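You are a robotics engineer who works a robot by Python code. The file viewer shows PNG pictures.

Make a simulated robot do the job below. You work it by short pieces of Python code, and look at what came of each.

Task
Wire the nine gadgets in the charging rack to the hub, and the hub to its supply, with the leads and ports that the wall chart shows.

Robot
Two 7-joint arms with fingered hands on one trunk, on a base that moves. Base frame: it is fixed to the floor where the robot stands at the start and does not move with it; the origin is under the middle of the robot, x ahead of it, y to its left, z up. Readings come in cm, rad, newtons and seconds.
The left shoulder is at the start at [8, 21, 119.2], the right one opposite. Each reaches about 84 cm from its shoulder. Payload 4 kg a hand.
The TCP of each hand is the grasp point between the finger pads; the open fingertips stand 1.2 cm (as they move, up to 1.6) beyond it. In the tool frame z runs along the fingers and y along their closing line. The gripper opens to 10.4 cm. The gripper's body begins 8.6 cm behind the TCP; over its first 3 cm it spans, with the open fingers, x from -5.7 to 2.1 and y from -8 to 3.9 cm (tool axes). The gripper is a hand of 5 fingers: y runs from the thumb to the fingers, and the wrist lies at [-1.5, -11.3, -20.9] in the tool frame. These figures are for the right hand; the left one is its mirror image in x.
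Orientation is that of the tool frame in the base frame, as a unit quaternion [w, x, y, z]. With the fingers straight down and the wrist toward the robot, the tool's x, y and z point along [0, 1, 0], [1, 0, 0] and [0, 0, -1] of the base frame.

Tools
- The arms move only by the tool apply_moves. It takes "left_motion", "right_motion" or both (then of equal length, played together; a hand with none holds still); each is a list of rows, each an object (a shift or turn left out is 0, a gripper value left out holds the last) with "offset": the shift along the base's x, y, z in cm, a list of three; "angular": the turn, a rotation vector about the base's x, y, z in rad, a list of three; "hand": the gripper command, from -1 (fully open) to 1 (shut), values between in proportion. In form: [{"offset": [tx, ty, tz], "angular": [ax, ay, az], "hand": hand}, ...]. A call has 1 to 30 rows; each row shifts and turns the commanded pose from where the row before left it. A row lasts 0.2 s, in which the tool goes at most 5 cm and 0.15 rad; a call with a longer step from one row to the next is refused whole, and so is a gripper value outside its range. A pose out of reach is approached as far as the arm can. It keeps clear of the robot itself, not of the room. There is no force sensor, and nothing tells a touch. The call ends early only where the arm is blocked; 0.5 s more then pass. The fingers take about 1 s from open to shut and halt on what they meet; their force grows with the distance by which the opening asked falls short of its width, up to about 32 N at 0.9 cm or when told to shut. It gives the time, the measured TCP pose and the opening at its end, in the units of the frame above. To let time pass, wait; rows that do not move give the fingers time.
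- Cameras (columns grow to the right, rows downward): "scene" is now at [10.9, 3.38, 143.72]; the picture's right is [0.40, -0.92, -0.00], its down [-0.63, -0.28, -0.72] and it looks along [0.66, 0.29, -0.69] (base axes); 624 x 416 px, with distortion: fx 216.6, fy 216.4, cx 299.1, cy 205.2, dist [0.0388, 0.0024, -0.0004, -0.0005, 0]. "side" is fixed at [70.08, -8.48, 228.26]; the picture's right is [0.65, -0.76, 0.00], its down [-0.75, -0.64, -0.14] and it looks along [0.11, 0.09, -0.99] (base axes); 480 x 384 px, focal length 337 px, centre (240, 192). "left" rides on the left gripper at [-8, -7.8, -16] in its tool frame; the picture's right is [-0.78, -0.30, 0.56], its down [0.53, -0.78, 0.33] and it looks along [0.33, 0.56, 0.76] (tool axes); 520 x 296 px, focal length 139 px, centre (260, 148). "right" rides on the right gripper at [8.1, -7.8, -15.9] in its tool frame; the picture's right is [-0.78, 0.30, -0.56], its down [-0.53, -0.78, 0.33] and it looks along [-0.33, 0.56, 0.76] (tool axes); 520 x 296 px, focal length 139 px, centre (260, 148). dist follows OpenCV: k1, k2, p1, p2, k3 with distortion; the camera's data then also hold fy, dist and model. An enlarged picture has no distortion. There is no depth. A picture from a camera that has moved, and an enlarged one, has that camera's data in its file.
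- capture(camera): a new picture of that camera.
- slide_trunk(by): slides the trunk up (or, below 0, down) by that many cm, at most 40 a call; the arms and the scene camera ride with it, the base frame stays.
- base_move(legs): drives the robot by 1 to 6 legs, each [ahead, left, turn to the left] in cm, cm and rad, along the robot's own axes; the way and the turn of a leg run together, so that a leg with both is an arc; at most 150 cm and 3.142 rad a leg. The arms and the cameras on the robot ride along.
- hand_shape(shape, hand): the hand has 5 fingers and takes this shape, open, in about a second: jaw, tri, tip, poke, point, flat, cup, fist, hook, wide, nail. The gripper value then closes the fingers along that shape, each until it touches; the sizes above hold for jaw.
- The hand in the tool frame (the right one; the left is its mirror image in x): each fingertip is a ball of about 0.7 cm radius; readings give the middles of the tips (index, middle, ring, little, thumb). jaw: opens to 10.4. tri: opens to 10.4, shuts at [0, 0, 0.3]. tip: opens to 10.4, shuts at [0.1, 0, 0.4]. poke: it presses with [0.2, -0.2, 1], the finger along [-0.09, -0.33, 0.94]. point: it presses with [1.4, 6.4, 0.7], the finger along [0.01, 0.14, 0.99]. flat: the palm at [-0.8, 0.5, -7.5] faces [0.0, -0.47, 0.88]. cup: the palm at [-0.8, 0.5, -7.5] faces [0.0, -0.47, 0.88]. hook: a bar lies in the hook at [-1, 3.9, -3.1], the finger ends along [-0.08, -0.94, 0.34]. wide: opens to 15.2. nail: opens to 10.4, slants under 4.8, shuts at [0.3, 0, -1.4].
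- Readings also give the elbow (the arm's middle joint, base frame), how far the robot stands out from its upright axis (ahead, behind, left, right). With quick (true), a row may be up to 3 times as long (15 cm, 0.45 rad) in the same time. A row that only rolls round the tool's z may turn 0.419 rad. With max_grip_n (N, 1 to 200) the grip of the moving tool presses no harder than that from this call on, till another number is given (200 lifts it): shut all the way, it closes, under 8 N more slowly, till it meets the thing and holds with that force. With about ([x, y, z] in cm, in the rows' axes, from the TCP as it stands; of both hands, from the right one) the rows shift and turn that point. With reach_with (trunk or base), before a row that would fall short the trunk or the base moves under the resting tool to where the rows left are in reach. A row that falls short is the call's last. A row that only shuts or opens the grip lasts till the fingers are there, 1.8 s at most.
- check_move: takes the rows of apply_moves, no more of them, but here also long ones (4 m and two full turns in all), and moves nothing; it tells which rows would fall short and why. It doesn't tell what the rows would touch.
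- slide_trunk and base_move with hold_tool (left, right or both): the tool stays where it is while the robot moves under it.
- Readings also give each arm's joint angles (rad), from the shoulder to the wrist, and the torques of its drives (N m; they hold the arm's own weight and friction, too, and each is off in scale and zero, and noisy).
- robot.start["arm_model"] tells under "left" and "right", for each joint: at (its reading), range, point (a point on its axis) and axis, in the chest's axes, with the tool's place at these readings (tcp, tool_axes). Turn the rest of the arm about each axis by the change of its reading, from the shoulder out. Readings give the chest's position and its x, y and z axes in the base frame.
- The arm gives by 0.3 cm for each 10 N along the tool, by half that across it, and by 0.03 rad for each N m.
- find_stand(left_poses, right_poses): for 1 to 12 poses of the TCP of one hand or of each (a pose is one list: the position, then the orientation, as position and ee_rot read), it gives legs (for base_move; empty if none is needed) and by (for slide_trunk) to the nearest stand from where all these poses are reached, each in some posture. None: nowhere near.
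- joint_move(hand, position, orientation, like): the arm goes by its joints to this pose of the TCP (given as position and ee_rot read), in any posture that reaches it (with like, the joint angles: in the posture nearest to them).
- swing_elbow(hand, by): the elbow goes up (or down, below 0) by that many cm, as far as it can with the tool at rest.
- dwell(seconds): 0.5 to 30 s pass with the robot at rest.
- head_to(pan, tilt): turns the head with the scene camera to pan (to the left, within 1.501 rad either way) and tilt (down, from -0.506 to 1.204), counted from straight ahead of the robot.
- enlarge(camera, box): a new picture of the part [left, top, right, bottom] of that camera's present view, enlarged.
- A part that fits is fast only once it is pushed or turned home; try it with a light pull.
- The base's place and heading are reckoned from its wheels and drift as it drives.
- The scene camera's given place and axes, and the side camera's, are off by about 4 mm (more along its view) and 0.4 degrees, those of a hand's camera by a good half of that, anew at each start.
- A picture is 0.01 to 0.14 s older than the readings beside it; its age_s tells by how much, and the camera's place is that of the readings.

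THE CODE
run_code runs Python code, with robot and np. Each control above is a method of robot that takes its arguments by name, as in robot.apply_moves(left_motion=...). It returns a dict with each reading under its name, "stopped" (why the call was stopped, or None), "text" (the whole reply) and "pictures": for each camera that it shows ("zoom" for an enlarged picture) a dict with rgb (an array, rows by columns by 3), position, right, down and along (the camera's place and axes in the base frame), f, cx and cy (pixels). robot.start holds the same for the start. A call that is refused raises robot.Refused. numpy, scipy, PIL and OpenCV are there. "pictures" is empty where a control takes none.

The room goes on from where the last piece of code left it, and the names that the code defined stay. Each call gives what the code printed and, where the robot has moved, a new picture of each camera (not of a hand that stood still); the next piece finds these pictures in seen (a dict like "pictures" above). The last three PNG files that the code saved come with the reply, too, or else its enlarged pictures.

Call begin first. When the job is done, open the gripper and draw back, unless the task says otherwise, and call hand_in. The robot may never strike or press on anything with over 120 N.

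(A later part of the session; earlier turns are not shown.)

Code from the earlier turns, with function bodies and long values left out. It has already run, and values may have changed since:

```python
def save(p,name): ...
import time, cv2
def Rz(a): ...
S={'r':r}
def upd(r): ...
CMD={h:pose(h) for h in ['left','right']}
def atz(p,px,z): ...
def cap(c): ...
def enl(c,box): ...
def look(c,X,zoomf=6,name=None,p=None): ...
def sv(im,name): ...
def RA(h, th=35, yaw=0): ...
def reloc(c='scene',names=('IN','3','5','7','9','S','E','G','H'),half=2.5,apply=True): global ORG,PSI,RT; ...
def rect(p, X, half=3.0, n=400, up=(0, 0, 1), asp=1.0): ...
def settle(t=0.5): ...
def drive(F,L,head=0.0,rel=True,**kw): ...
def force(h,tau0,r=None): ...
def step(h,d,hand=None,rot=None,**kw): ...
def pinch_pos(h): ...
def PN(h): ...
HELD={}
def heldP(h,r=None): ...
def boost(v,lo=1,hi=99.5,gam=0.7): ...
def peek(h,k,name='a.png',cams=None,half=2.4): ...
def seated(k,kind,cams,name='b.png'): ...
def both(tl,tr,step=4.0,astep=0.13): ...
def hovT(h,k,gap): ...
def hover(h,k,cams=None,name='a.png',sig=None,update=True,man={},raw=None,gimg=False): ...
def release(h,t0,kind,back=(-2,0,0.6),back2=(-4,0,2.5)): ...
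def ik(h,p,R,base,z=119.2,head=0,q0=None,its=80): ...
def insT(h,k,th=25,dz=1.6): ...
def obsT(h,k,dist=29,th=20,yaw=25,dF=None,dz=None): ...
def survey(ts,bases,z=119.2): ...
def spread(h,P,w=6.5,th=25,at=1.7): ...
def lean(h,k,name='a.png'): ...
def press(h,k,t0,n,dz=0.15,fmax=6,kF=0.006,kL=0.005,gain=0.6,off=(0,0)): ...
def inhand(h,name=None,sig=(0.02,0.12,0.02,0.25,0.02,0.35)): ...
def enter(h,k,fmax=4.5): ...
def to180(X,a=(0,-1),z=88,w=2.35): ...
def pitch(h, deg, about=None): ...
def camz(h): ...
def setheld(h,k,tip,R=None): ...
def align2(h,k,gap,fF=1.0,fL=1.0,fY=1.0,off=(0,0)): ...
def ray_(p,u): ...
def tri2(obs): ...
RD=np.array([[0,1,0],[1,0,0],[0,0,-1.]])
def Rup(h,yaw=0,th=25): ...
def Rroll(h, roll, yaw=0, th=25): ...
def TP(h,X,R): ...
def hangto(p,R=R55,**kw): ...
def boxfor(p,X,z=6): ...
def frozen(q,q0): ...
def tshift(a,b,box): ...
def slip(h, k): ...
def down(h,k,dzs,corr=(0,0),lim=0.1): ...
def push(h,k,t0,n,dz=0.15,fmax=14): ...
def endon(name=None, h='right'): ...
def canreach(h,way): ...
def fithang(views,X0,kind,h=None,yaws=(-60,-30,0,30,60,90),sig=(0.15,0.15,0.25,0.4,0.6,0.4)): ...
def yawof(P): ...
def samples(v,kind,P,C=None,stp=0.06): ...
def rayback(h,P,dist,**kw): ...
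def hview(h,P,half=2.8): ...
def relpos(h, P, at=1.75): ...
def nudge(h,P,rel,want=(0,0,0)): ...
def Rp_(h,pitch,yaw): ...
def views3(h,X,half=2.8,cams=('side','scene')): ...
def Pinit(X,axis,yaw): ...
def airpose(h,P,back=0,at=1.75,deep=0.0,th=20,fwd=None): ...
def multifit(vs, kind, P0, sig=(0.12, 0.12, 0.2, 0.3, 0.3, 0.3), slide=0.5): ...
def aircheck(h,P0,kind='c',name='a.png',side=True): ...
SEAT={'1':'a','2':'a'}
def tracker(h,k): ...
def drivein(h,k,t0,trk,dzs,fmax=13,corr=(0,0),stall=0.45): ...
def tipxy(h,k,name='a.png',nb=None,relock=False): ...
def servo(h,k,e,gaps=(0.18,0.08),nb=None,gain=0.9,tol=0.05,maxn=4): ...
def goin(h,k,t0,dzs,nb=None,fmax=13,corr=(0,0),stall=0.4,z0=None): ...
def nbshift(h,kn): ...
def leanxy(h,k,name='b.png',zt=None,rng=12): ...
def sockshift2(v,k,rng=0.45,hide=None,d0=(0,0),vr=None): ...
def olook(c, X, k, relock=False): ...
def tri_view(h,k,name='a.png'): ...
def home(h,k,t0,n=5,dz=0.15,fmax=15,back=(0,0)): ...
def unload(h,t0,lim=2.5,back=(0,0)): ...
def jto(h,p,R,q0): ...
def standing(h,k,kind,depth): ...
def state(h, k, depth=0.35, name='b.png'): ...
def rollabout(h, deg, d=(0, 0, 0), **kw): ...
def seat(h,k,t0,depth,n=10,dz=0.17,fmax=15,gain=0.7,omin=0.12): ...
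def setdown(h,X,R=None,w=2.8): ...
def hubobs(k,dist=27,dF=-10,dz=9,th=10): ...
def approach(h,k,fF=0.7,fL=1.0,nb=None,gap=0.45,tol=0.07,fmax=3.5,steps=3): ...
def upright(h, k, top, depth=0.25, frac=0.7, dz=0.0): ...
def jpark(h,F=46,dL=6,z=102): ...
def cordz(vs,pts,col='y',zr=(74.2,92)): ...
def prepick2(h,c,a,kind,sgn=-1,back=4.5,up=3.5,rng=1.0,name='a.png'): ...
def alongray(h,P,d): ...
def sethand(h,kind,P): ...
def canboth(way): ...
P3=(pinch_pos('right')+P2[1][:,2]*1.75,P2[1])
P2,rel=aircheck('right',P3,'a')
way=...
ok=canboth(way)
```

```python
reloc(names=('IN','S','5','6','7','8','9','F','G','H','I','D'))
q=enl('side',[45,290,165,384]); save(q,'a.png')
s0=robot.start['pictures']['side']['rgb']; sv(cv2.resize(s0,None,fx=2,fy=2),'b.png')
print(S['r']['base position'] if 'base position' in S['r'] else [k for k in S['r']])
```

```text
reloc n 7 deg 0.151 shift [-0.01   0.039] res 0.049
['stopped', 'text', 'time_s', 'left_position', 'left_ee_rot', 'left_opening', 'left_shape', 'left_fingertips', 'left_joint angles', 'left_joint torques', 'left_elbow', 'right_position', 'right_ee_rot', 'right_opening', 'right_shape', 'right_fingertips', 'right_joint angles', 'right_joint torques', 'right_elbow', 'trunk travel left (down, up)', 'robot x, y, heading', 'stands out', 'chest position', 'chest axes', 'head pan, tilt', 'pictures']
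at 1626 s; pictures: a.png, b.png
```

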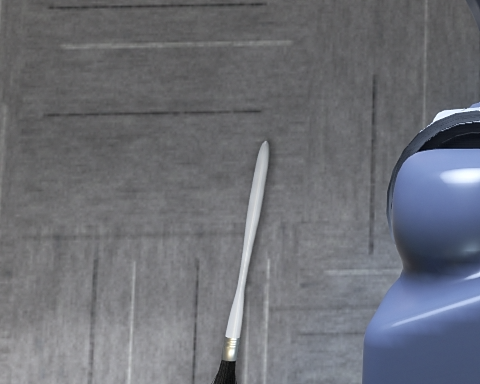

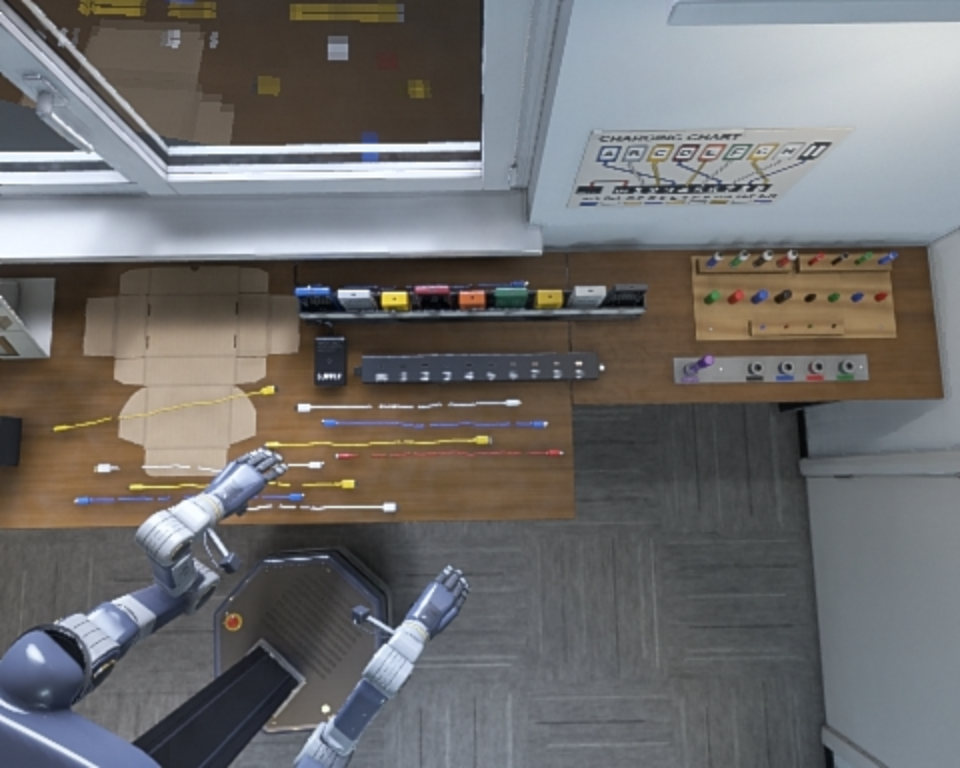

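```python
ps=cap('side'); print('brush',atz(ps,np.array([111,325.]),0.5),atz(ps,np.array([101,383.]),0.5),S['r']['stands out'])
def Rfor(h,yaw=0):
    # hand orientation that has the held plug upright with its wide side along L
    Rt=HELD[h]['P'][1]; best=None
    for s in (1,-1):
        Rw=Rz(np.radians(yaw))@RD@np.diag([s,s,1.]); R=Rw@Rt.T
        if R[0,2]>0: best=R
    return best
Rr=Rfor('right'); print(Rr.round(2))
tl=hubobs('5',dist=28,dz=10); Xl=tl[0]+tl[1]@PN('left'); print(Xl)
way=[((Xl+[2,2,14],tl[1]),([77,-56,100],Rr)),((Xl+[2,0,3],tl[1]),([77,-55,88],Rr)),((Xl,tl[1]),([73,-55,81],Rr))]
print(canboth(way))
```

```text
brush [-6.418 31.622  0.5  ] [-41.4    36.652   0.5  ] [46.1, 27.0, 32.3, 57.8]
[[-0.4   0.04  0.92]
 [ 0.07  1.   -0.01]
 [-0.91  0.06 -0.4 ]]
[ 73.911 -40.707  92.382]
(True, 'every row is in reach\nleft fingertips at the last pose, as now bent (base frame): [[82.7, 18.0, 92.1], [78.5, 17.8, 94.2], [78.0, 17.8, 96.1], [77.7, 17.9, 97.2], [82.0, 20.1, 92.5]]\nright fingertips ')
at 1626 s; pictures: scene, side
```

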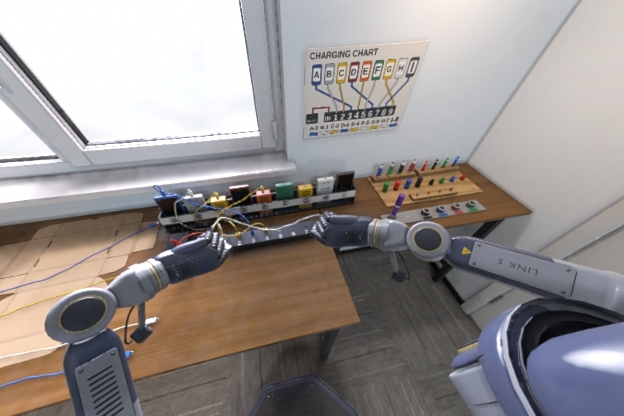

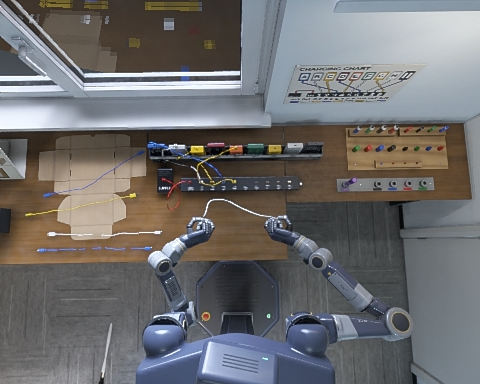

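```python
tl=hubobs('5',dist=26,dz=10.5,dF=-12); Xl=tl[0]+tl[1]@PN('left'); print(Xl)
both(TP('left',Xl+[-1,6,10],tl[1]),TP('right',[72,-58,97],Rr))
both(TP('left',Xl+[0,2,3],tl[1]),TP('right',[73.5,-55,86],Rr)); settle()
inhand('right','b.png',sig=(0.05,0.12,0.05,0.25,0.05,0.35))
X=np.array([75,-50,85.]); sv(np.hstack([boost(rect(look(c,X,z),X,14,500))['rgb'] for c,z in (('left',1.5),('scene',4),('side',6))]),'a.png')
```

```text
[ 71.911 -42.707  92.882]
left p [ 72.285 -37.14  102.95 ] err [0.044 0.187 0.103] rot err deg [0.02  0.219 0.169] open 0.53 q [ 0.143  0.588  0.202  1.447  1.265 -1.517 -2.569]
right p [ 73.475 -57.994  96.46 ] err [ 0.059  0.039 -0.161] rot err deg [-0.246 -0.105  0.18 ] open 0.82 q [ 0.693  1.539 -2.047  1.628 -0.623 -0.325  0.963]
left p [ 73.165 -41.11   95.88 ] err [-0.076  0.217  0.033] rot err deg [0.02  0.219 0.169] open 0.5 q [ 0.056  0.492  0.185  1.332  1.281 -1.361 -2.751]
right p [ 75.198 -55.373  85.39 ] err [ 0.281 -0.34  -0.231] rot err deg [-0.187 -0.127  0.089] open 0.82 q [ 0.607  1.119 -1.948  1.314 -1.028 -0.251  1.018]
inhand [(164, 0.99)] [ 0.147 -0.078 -0.011]
at 1631 s; pictures: scene, right, left, side, b.png, a.png
```

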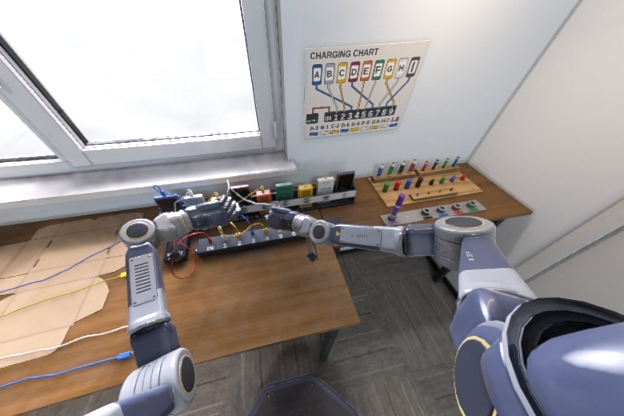

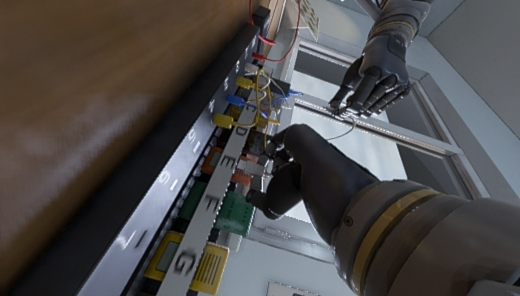

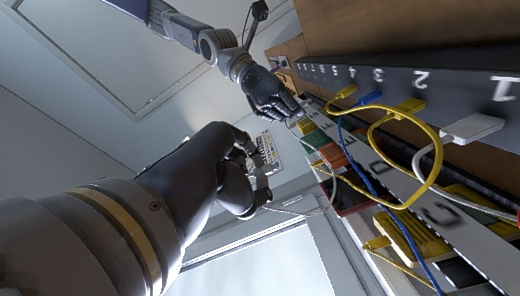

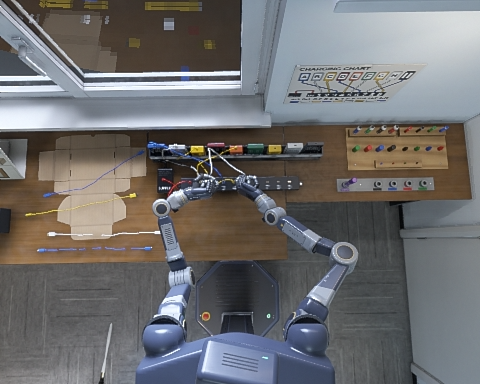

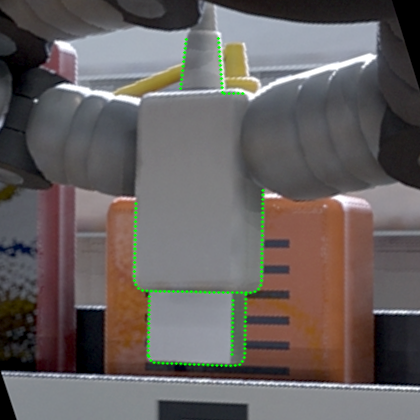

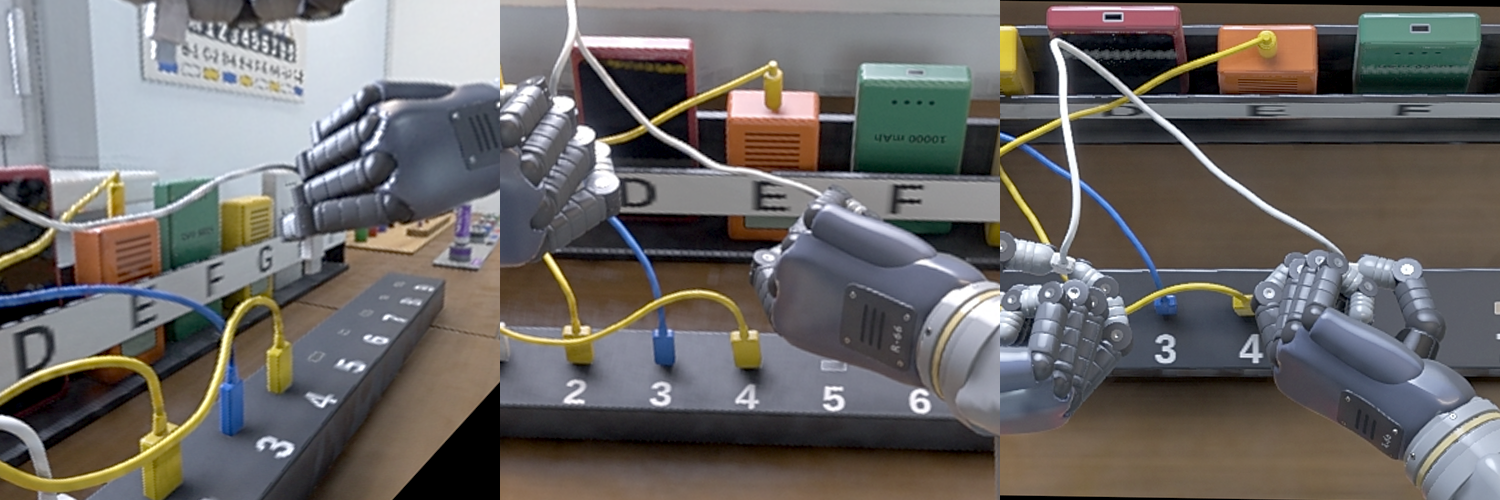

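```python
inhand('left','b.png',sig=(0.1,0.12,0.1,0.25,0.1,0.35)); print(relpos('left',heldP('left')),HELD['left']['P'][1].round(2))
step('right',[0,0,0],hand=1.0,max_grip_n=18); settle(); print(S['r']['right_opening'])
inhand('right',None,sig=(0.05,0.12,0.05,0.25,0.05,0.35))
both((tl[0]+[-1,1,0.5],tl[1]),hovT('right','5',1.2)); settle()
P=hover('right','5',raw='c.png')
```

```text
inhand [(97, 1.0)] [ 0.035 -0.143  0.139]
[-0.127  0.138  0.308] [[ 0.12  0.19 -0.97]
 [-0.99 -0.08 -0.14]
 [-0.1   0.98  0.18]]
0.8
inhand [(163, 1.0)] [-0.059 -0.052 -0.009]
left p [ 72.19  -42.293  93.36 ] err [-0.051  0.034  0.013] rot err deg [0.02  0.219 0.169] open 0.5 q [ 0.031  0.433  0.185  1.33   1.299 -1.323 -2.806]
right p [ 74.346 -55.052  81.2  ] err [ 0.179 -0.207 -0.165] rot err deg [-0.187 -0.127  0.089] open 0.8 q [ 0.623  0.948 -1.868  1.225 -1.335 -0.202  1.145]
  right ref score 0.82 shift cm [ 0.032 -0.002]
  left ref score 0.93 shift cm [-0.021  0.003]
  fit [(160, 0.91), (103, 0.99)] moved [-0.23  -0.257  0.174] opening 0.8
tip-sock [-0.318 -0.116  1.48 ]  lean of tip F -1.7 L 0.5 yaw -1.6
at 1633 s; pictures: scene, right, left, side, b.png, a.png, c.png
```

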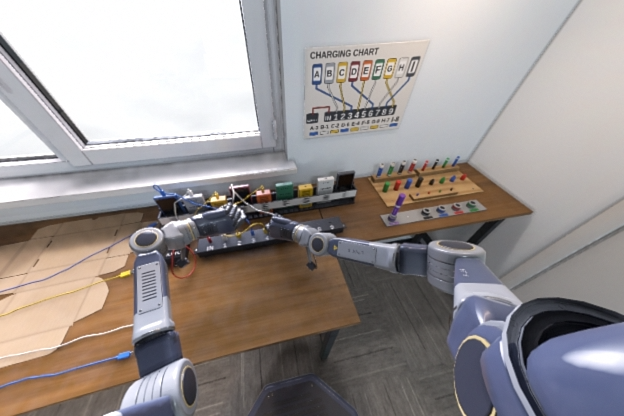

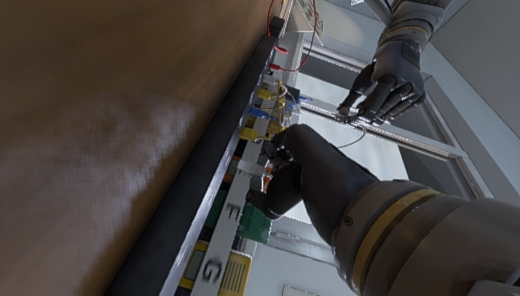

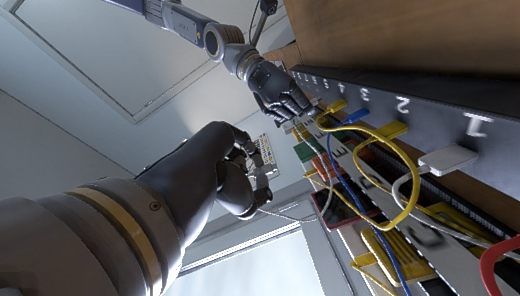

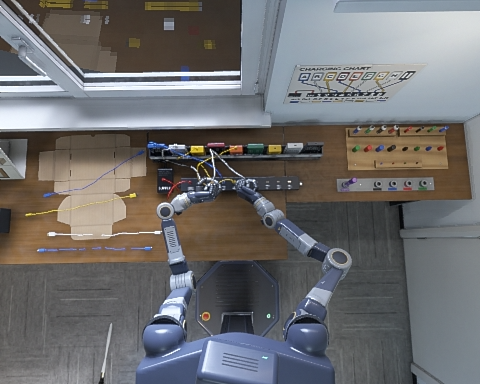

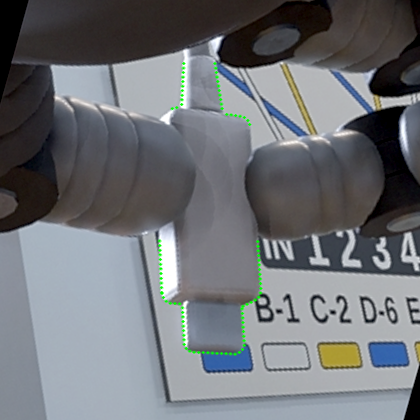

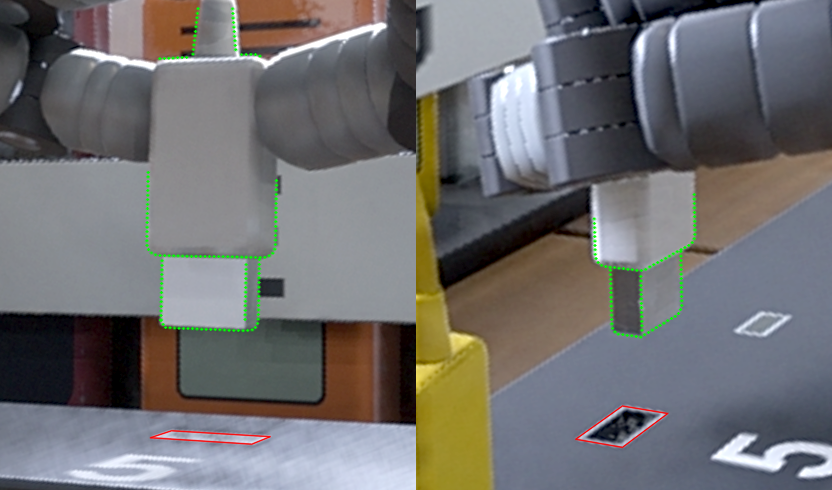

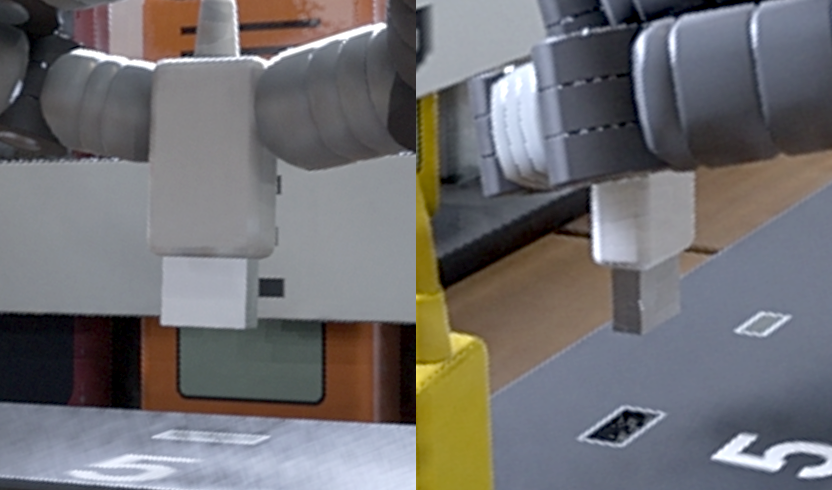

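```python
t0,e=approach('right','5',fF=0.7,fL=1.0,nb='4')
```

```text
observer lock 0.83 [-0.031  0.015]
tip offset F -0.001 L 0.091 gap own 0.55 obs 0.43 match 0.81 0.99
tip offset F 0.005 L 0.089 gap own 0.33 obs 0.20 match 0.83 0.8
tip offset F 0.005 L -0.023 gap own 0.33 obs 0.21 match 0.84 0.79
cmd -0.33 f [ 1.1  0.9 -0.8] open 0.79 tip offset F -0.112 L 0.093 gap own -0.37 obs -0.04 match 0.82 0.96
cmd -0.48 f [-3.1 -1.4  3.3] open 0.8 tip offset F -0.146 L 0.053 gap own -0.05 obs -0.13 match 0.75 0.94
cmd -0.63 f [-2.9 -1.1  5.2] open 0.8 tip offset F -0.125 L 0.031 gap own -0.03 obs -0.13 match 0.8 0.94
at 1637 s; pictures: scene, right, side, a.png, b.png
```

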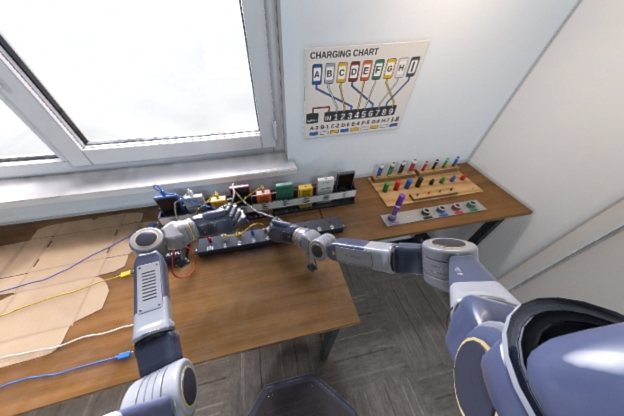

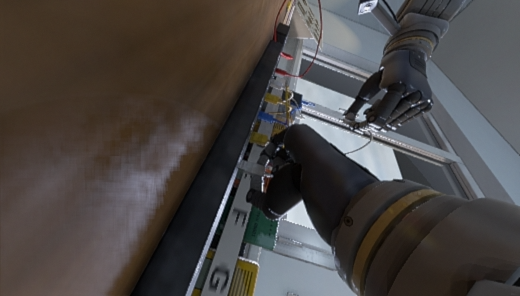

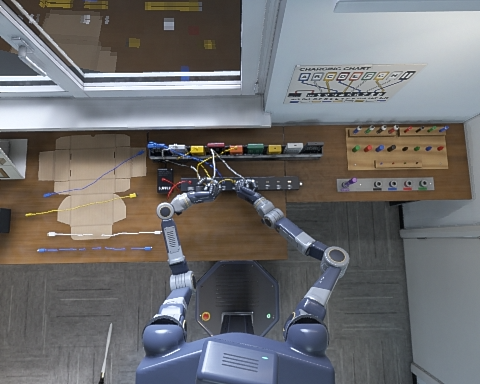

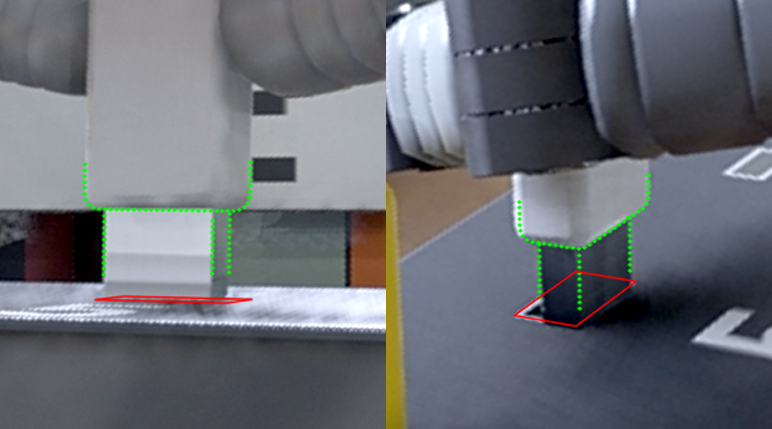

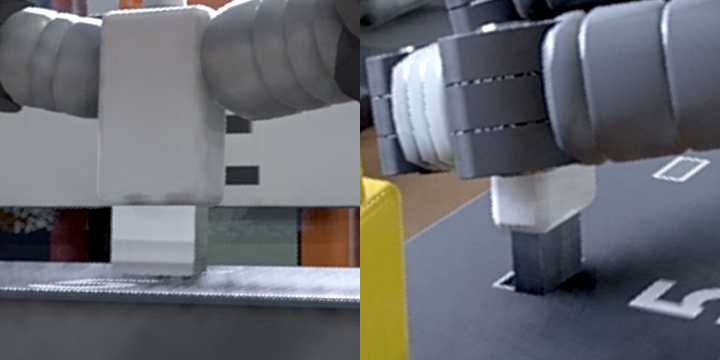

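```python
step('right',[0,0,0.9],n=2); print(S['r']['right_joint angles'],S['r']['right_elbow'])
r=upd(robot.swing_elbow(hand='right',by=-8)); settle(); print(S['r']['right_joint angles'],S['r']['right_elbow'],S['r']['right_opening'],S['r']['left_opening'])
e=tipxy('right','5',nb='4')
e=servo('right','5',e,gaps=(0.25,0.15),nb='4',gain=0.8,tol=0.05,maxn=4)
print(S['r']['right_joint angles'])
```

```text
[0.609, 0.925, -1.857, 1.18, -1.621, -0.201, 1.389] [87.05, -39.86, 101.73]
[0.646, 0.78, -1.662, 1.178, -2.227, -0.063, 1.775] [84.25, -41.29, 98.22] 0.79 0.52
tip offset F -0.136 L 0.114 gap own 0.72 obs 0.60 match 0.84 0.99
tip offset F -0.061 L 0.057 gap own 0.34 obs 0.29 match 0.8 0.92
tip offset F -0.021 L 0.070 gap own 0.18 obs 0.06 match 0.82 0.79
tip offset F 0.015 L -0.155 gap own 0.37 obs 0.24 match 0.92 0.82
tip offset F 0.061 L -0.095 gap own 0.31 obs 0.17 match 0.92 0.78
[0.632, 0.791, -1.679, 1.155, -2.217, -0.089, 1.784]
at 1642 s; pictures: scene, side, a.png
```

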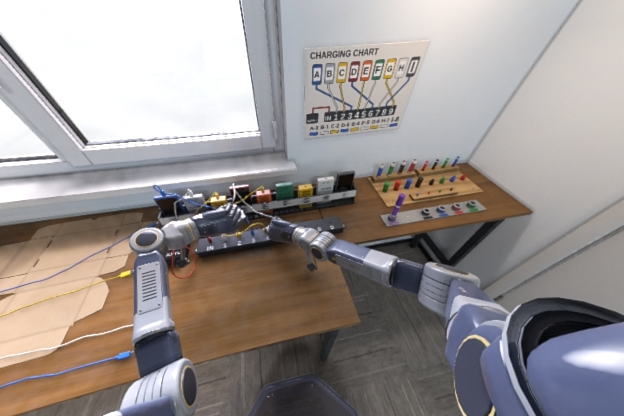

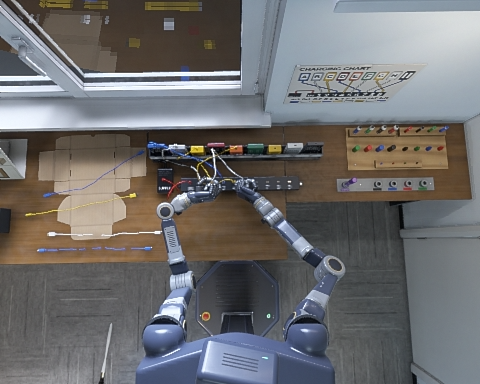

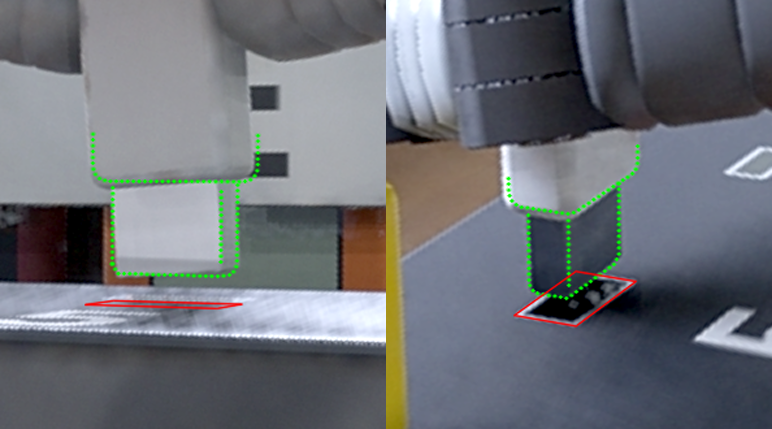

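```python
step('right',[0,-0.2,1.1],n=2)
r=upd(robot.swing_elbow(hand='right',by=17)); settle(); print(S['r']['right_joint angles'],S['r']['right_elbow'],S['r']['right_opening'],S['r']['left_opening'])
step('right',[0,0,-0.1]); print(S['r']['right_joint angles'])
P=hover('right','5',raw='c.png',sig=(0.06,0.06,0.04,0.3,0.3,0.3))
```

```text
[0.278, 1.372, -2.539, 1.194, -1.045, -0.714, 1.665] [90.05, -29.01, 115.04] 0.77 0.56
[0.288, 1.358, -2.524, 1.185, -1.063, -0.703, 1.658]
  right ref score 0.77 shift cm [0.016 0.065]
  left ref score 0.91 shift cm [-0.021  0.028]
  fit [(165, 0.89), (101, 0.93)] moved [-0.139  0.235  0.017] opening 0.77
tip-sock [-0.021 -0.059  1.235]  lean of tip F -0.4 L -2.7 yaw -3.5
at 1647 s; pictures: scene, right, side, a.png, c.png
```

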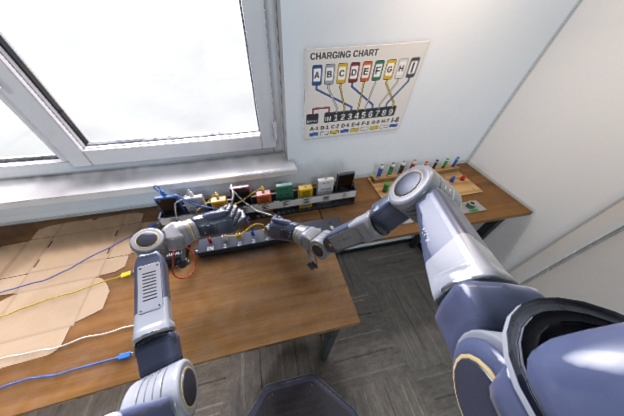

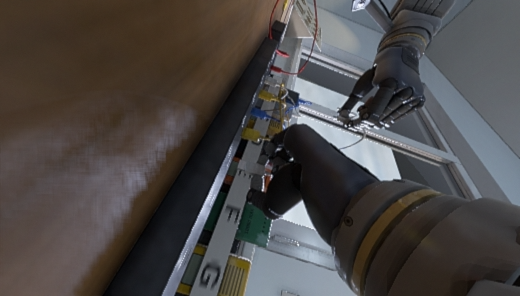

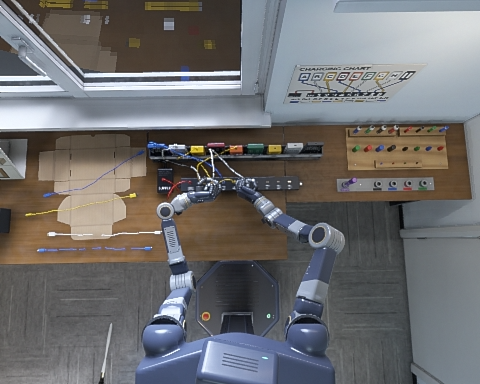

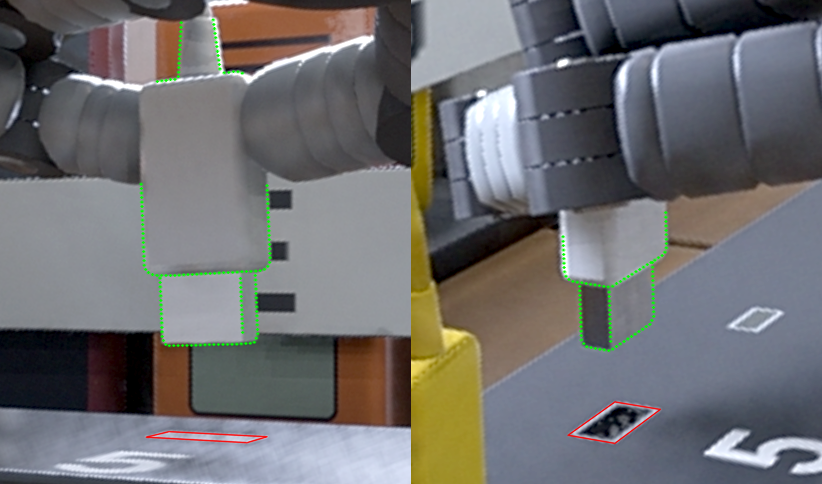

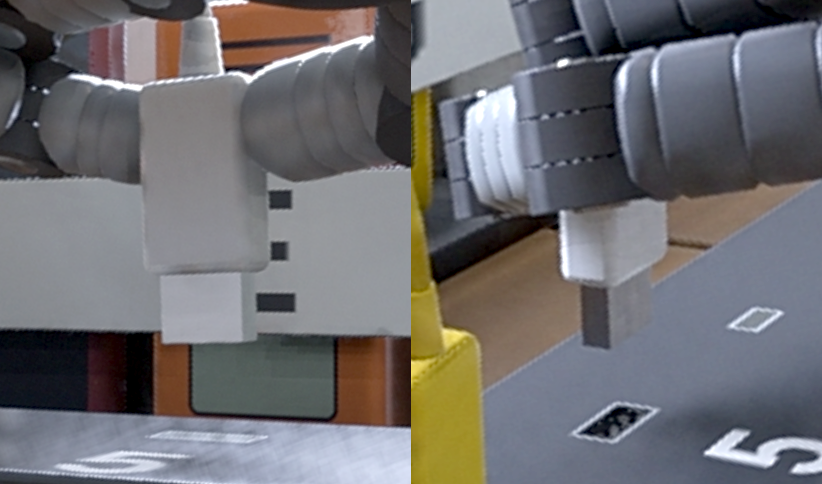

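```python
t0,e=approach('right','5',fF=0.7,fL=1.0,nb='4'); print(S['r']['right_joint angles'])
```

```text
tip offset F 0.008 L -0.181 gap own 0.46 obs 0.32 match 0.91 0.86
tip offset F 0.099 L -0.129 gap own 0.33 obs 0.20 match 0.95 0.91
tip offset F 0.007 L 0.001 gap own 0.37 obs 0.26 match 0.89 0.81
cmd -0.38 f [-0.7  0.   2.5] open 0.75 tip offset F -0.024 L 0.118 gap own -0.07 obs -0.14 match 0.9 0.96
cmd -0.53 f [2.  1.1 3.7] open 0.75 tip offset F -0.008 L 0.160 gap own -0.06 obs -0.11 match 0.91 0.92
[0.384, 1.239, -2.381, 1.101, -1.4, -0.618, 1.791]
at 1651 s; pictures: scene, right, side, a.png, b.png
```

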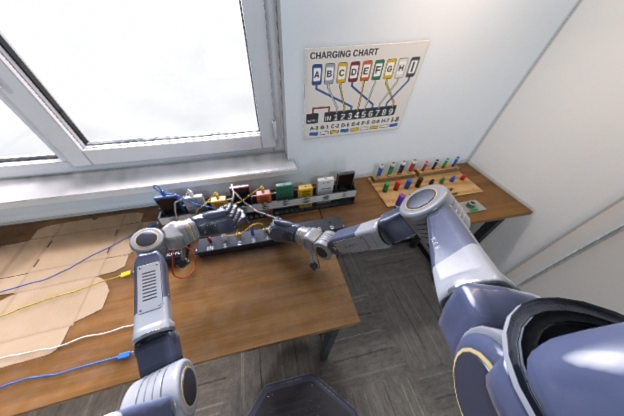

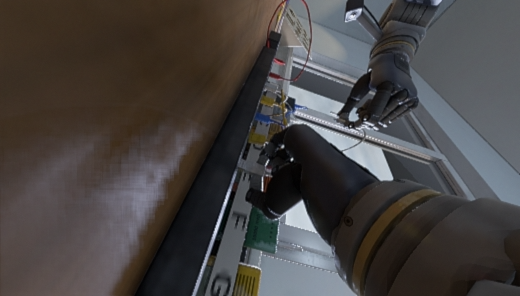

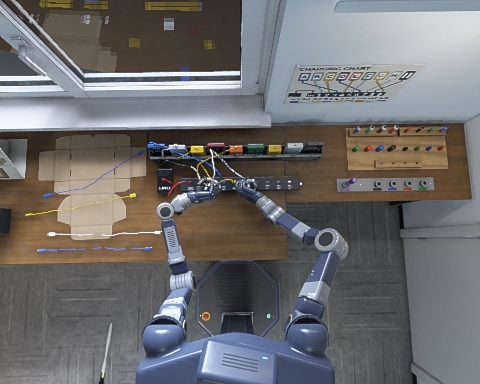

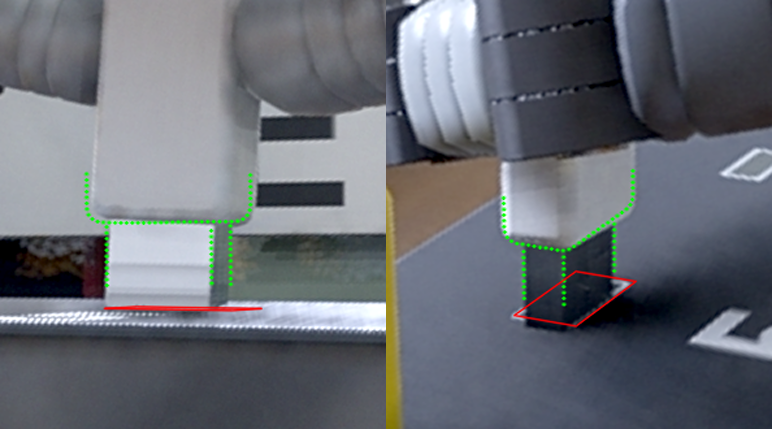

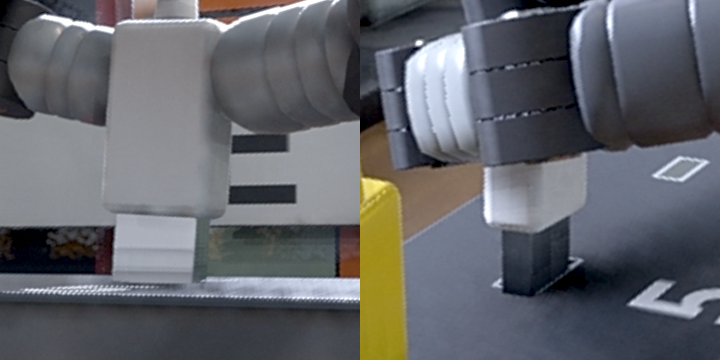

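```python
step('right',[0,-0.1,0.25]); print(force('right',t0).round(1)); e=tipxy('right','5',nb='4')
for i in range(4):
    if e[2]<-0.22: break
    step('right',[np.clip(-0.8*e[0],-0.1,0.1),np.clip(-0.8*e[1],-0.12,0.12),-0.06]); print(force('right',t0).round(1)); e=tipxy('right','5',nb='4')
peek('right','5',name='b.png')
```

```text
[-0.5 -0.3  2.4]
tip offset F -0.051 L 0.126 gap own -0.06 obs -0.13 match 0.92 0.96
[-0.3  0.2  3. ]
tip offset F -0.007 L 0.080 gap own -0.05 obs -0.07 match 0.87 0.91
[3.3 2.1 1.4]
tip offset F -0.005 L 0.040 gap own -0.07 obs -0.17 match 0.78 0.91
[1.1 0.6 3. ]
tip offset F 0.014 L 0.033 gap own -0.52 obs -0.05 match 0.82 0.91
[1.1 0.2 4.8]
tip offset F 0.001 L 0.021 gap own -0.28 obs -0.11 match 0.78 0.88
at 1653 s; pictures: scene, side, a.png, b.png
```

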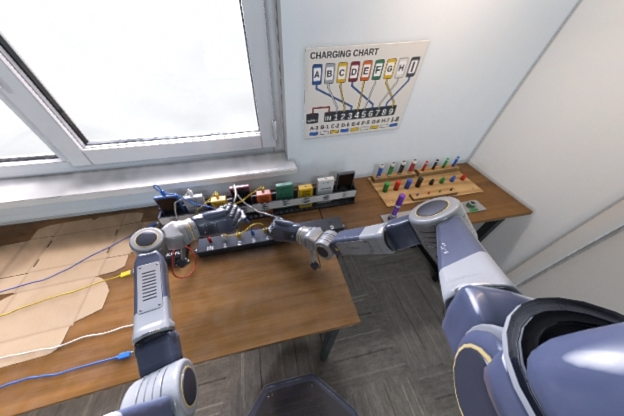

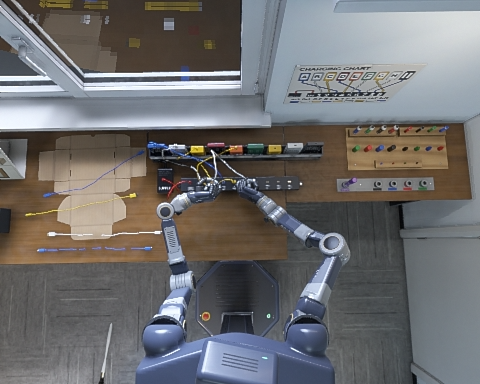

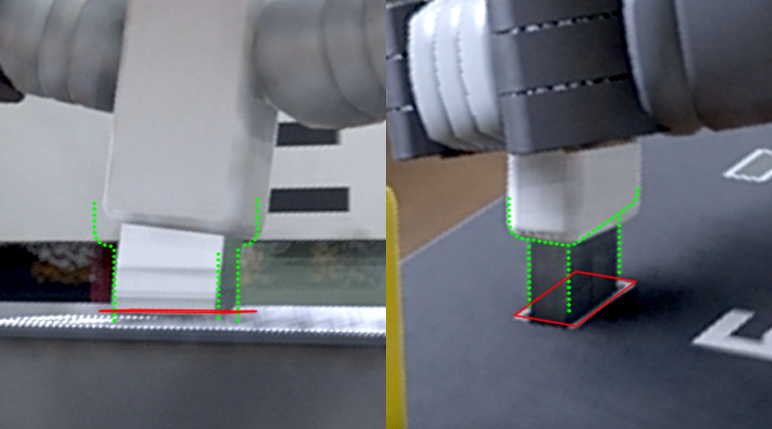

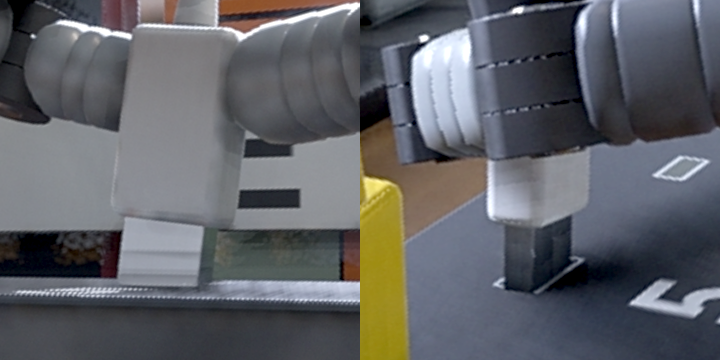

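```python
step('right',[0,0.1,0.3]); print(force('right',t0).round(1)); e=tipxy('right','5',nb='4'); print(state('right','5',0.1))
```

```text
[ 2.   0.8 -0.9]
tip offset F 0.057 L -0.124 gap own -0.18 obs -0.11 match 0.86 0.96
(array([ 1.086, -2.253]), np.float64(0.07333333333333333), [np.float64(2.5), np.float64(0.0)])
at 1654 s; pictures: scene, side, a.png, b.png
```

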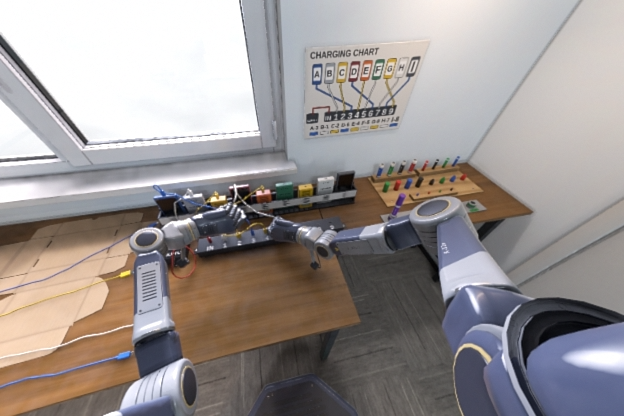

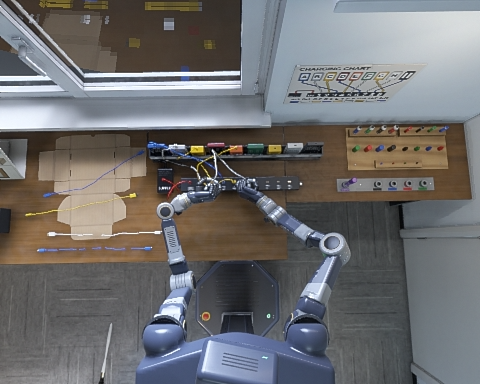

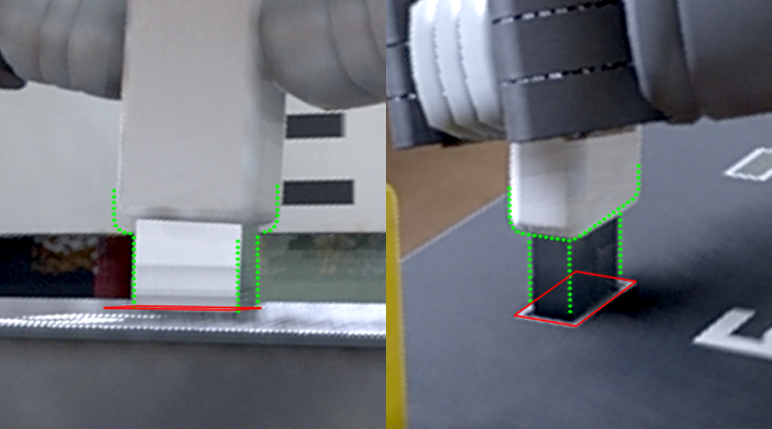

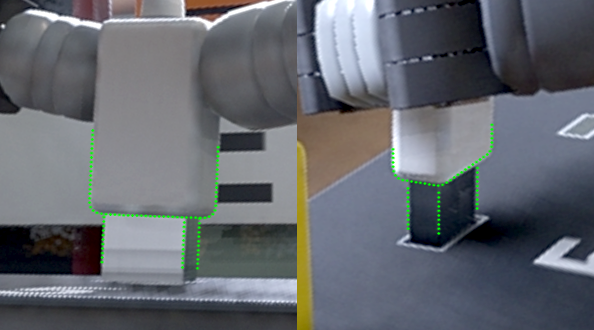

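```python
for d in ([-0.02,0.03,-0.2],[0,0.02,-0.17]):
    step('right',d); print(force('right',t0).round(1),state('right','5',0.2))
peek('right','5')
```

```text
[ 0.7 -0.7  1.8] (array([2.214, 0.014]), np.float64(0.12000000000000001), [np.float64(1.0), np.float64(-2.0)])
[ 1.  -0.   3.3] (array([1.79 , 2.044]), np.float64(0.18666666666666668), [np.float64(-1.0), np.float64(-2.5)])
at 1656 s; pictures: scene, side, b.png, a.png
```

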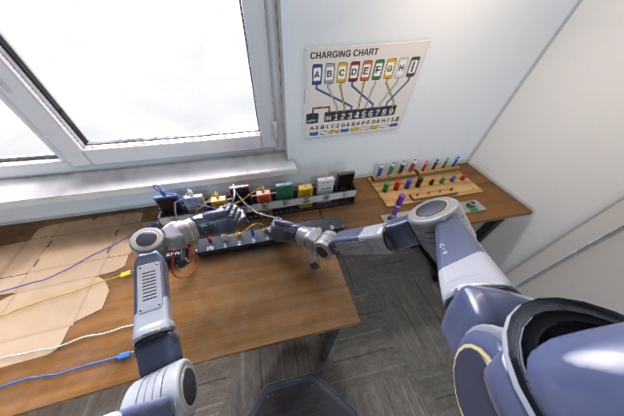

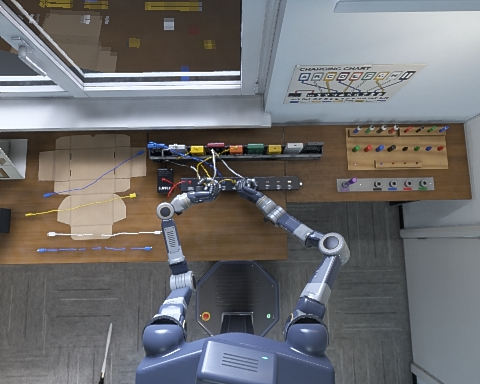

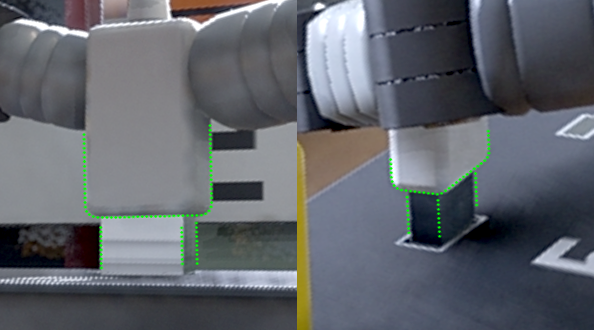

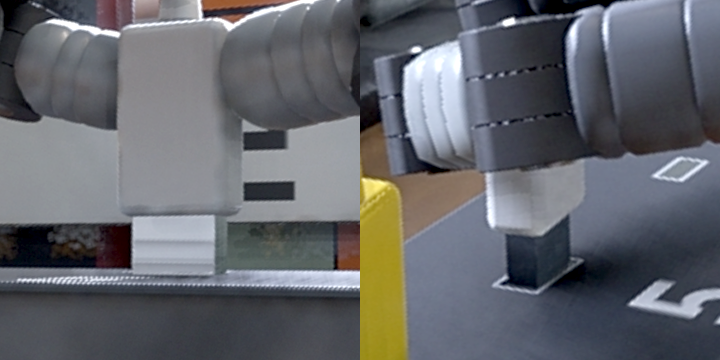

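```python
d=seat('right','5',t0,0.2,n=13)
```

```text
f [3.1 0.6 3.2] depth 0.27 top [ 2.2 -1.1] pinch z 2.47 open 0.78
  f [ 0.7 -1.3  6. ] depth 0.40 top [1.5 0.2] pinch z 2.44 open 0.78
  f [2.9 0.5 6.1] depth 0.40 top [2.7 0.2] pinch z 2.39 open 0.79
  f [2.4 0.2 8.4] depth 0.51 top [ 0.2 -1.6] pinch z 2.25 open 0.79
  f [2.9 0.4 9. ] depth 0.57 top [0.9 0.5] pinch z 2.19 open 0.79
  f [2.7 0.1 8.1] depth 0.76 top [-1.8 -0.9] pinch z 2.00 open 0.79
  f [1.5 0.  9.9] depth 0.99 top [-1.1 -1.1] pinch z 1.68 open 0.79
  f [ 2.3  0.6 10. ] depth 0.98 top [-2.  -0.5] pinch z 1.72 open 0.79
  f [ 3.1  0.8 12.4] depth 1.01 top [-0.2  0.5] pinch z 1.68 open 0.79
  f [ 2.8  0.5 13.5] depth 0.98 top [-0.2  0.5] pinch z 1.77 open 0.82
at 1661 s; pictures: scene, right, side, a.png
```

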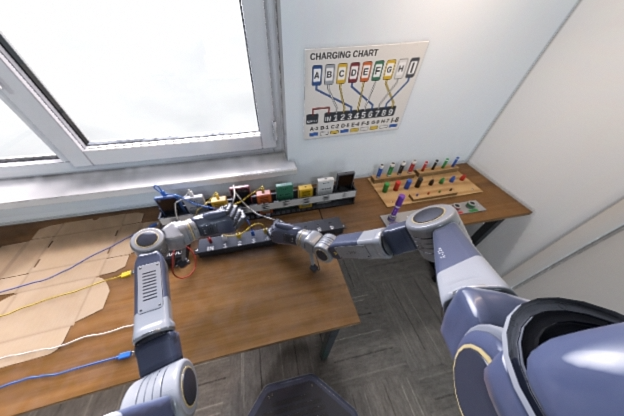

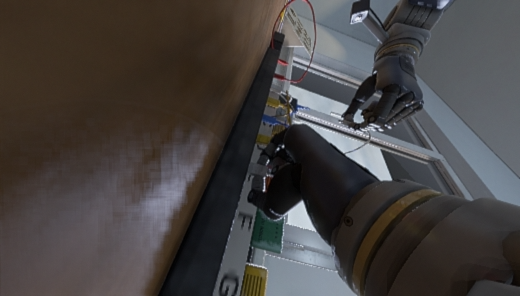

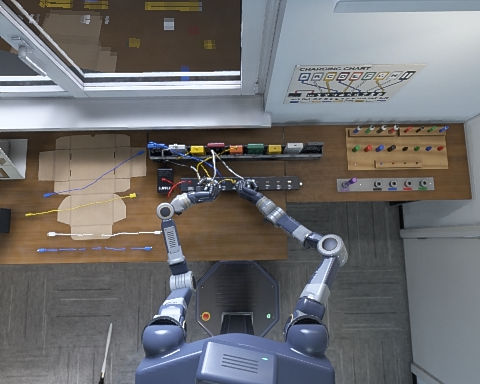

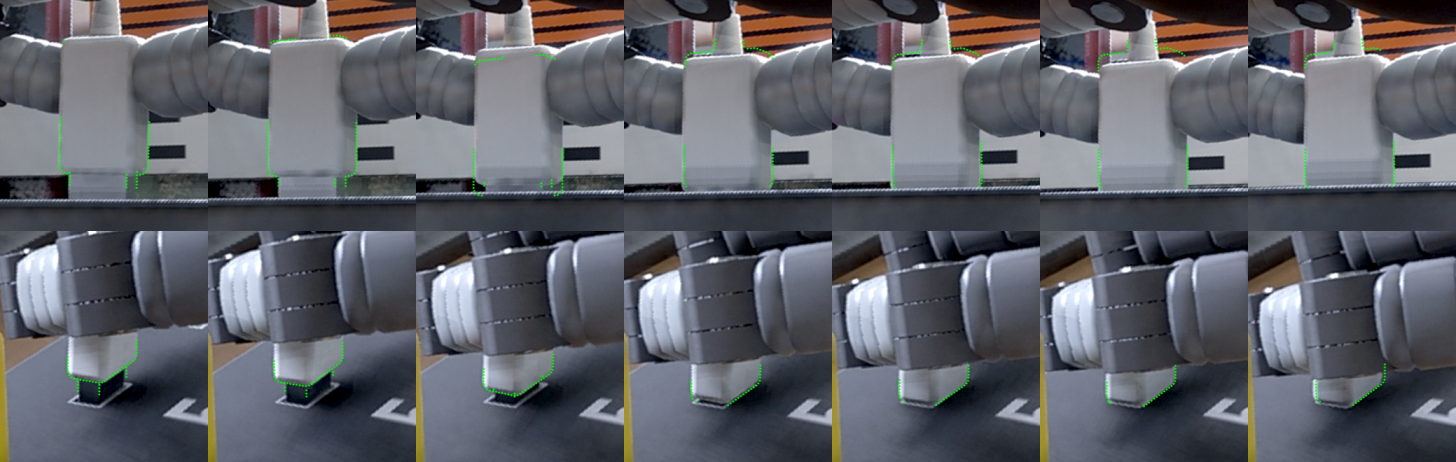

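```python
release('right',t0,'a'); SEAT['5']='a'; seated('5','a',['right','left'],'c.png')
step('right',[-4,-8,10],n=4)
inhand('left','b.png',sig=(0.1,0.12,0.1,0.25,0.1,0.35)); print(relpos('left',heldP('left')),HELD['left']['P'][1].round(2),S['r']['left_opening'])
X=pinch_pos('left'); sv(np.hstack([boost(rect(look(c,X,6),X,3.5,420))['rgb'] for c in ('right','scene','side')]),'a.png')
```

```text
inhand [(97, 1.0)] [ 0.097 -0.004 -0.065]
[-0.128 -0.088  0.372] [[ 0.09  0.18 -0.98]
 [-0.99 -0.09 -0.11]
 [-0.11  0.98  0.17]] 0.55
at 1668 s; pictures: scene, right, side, c.png, b.png, a.png
```

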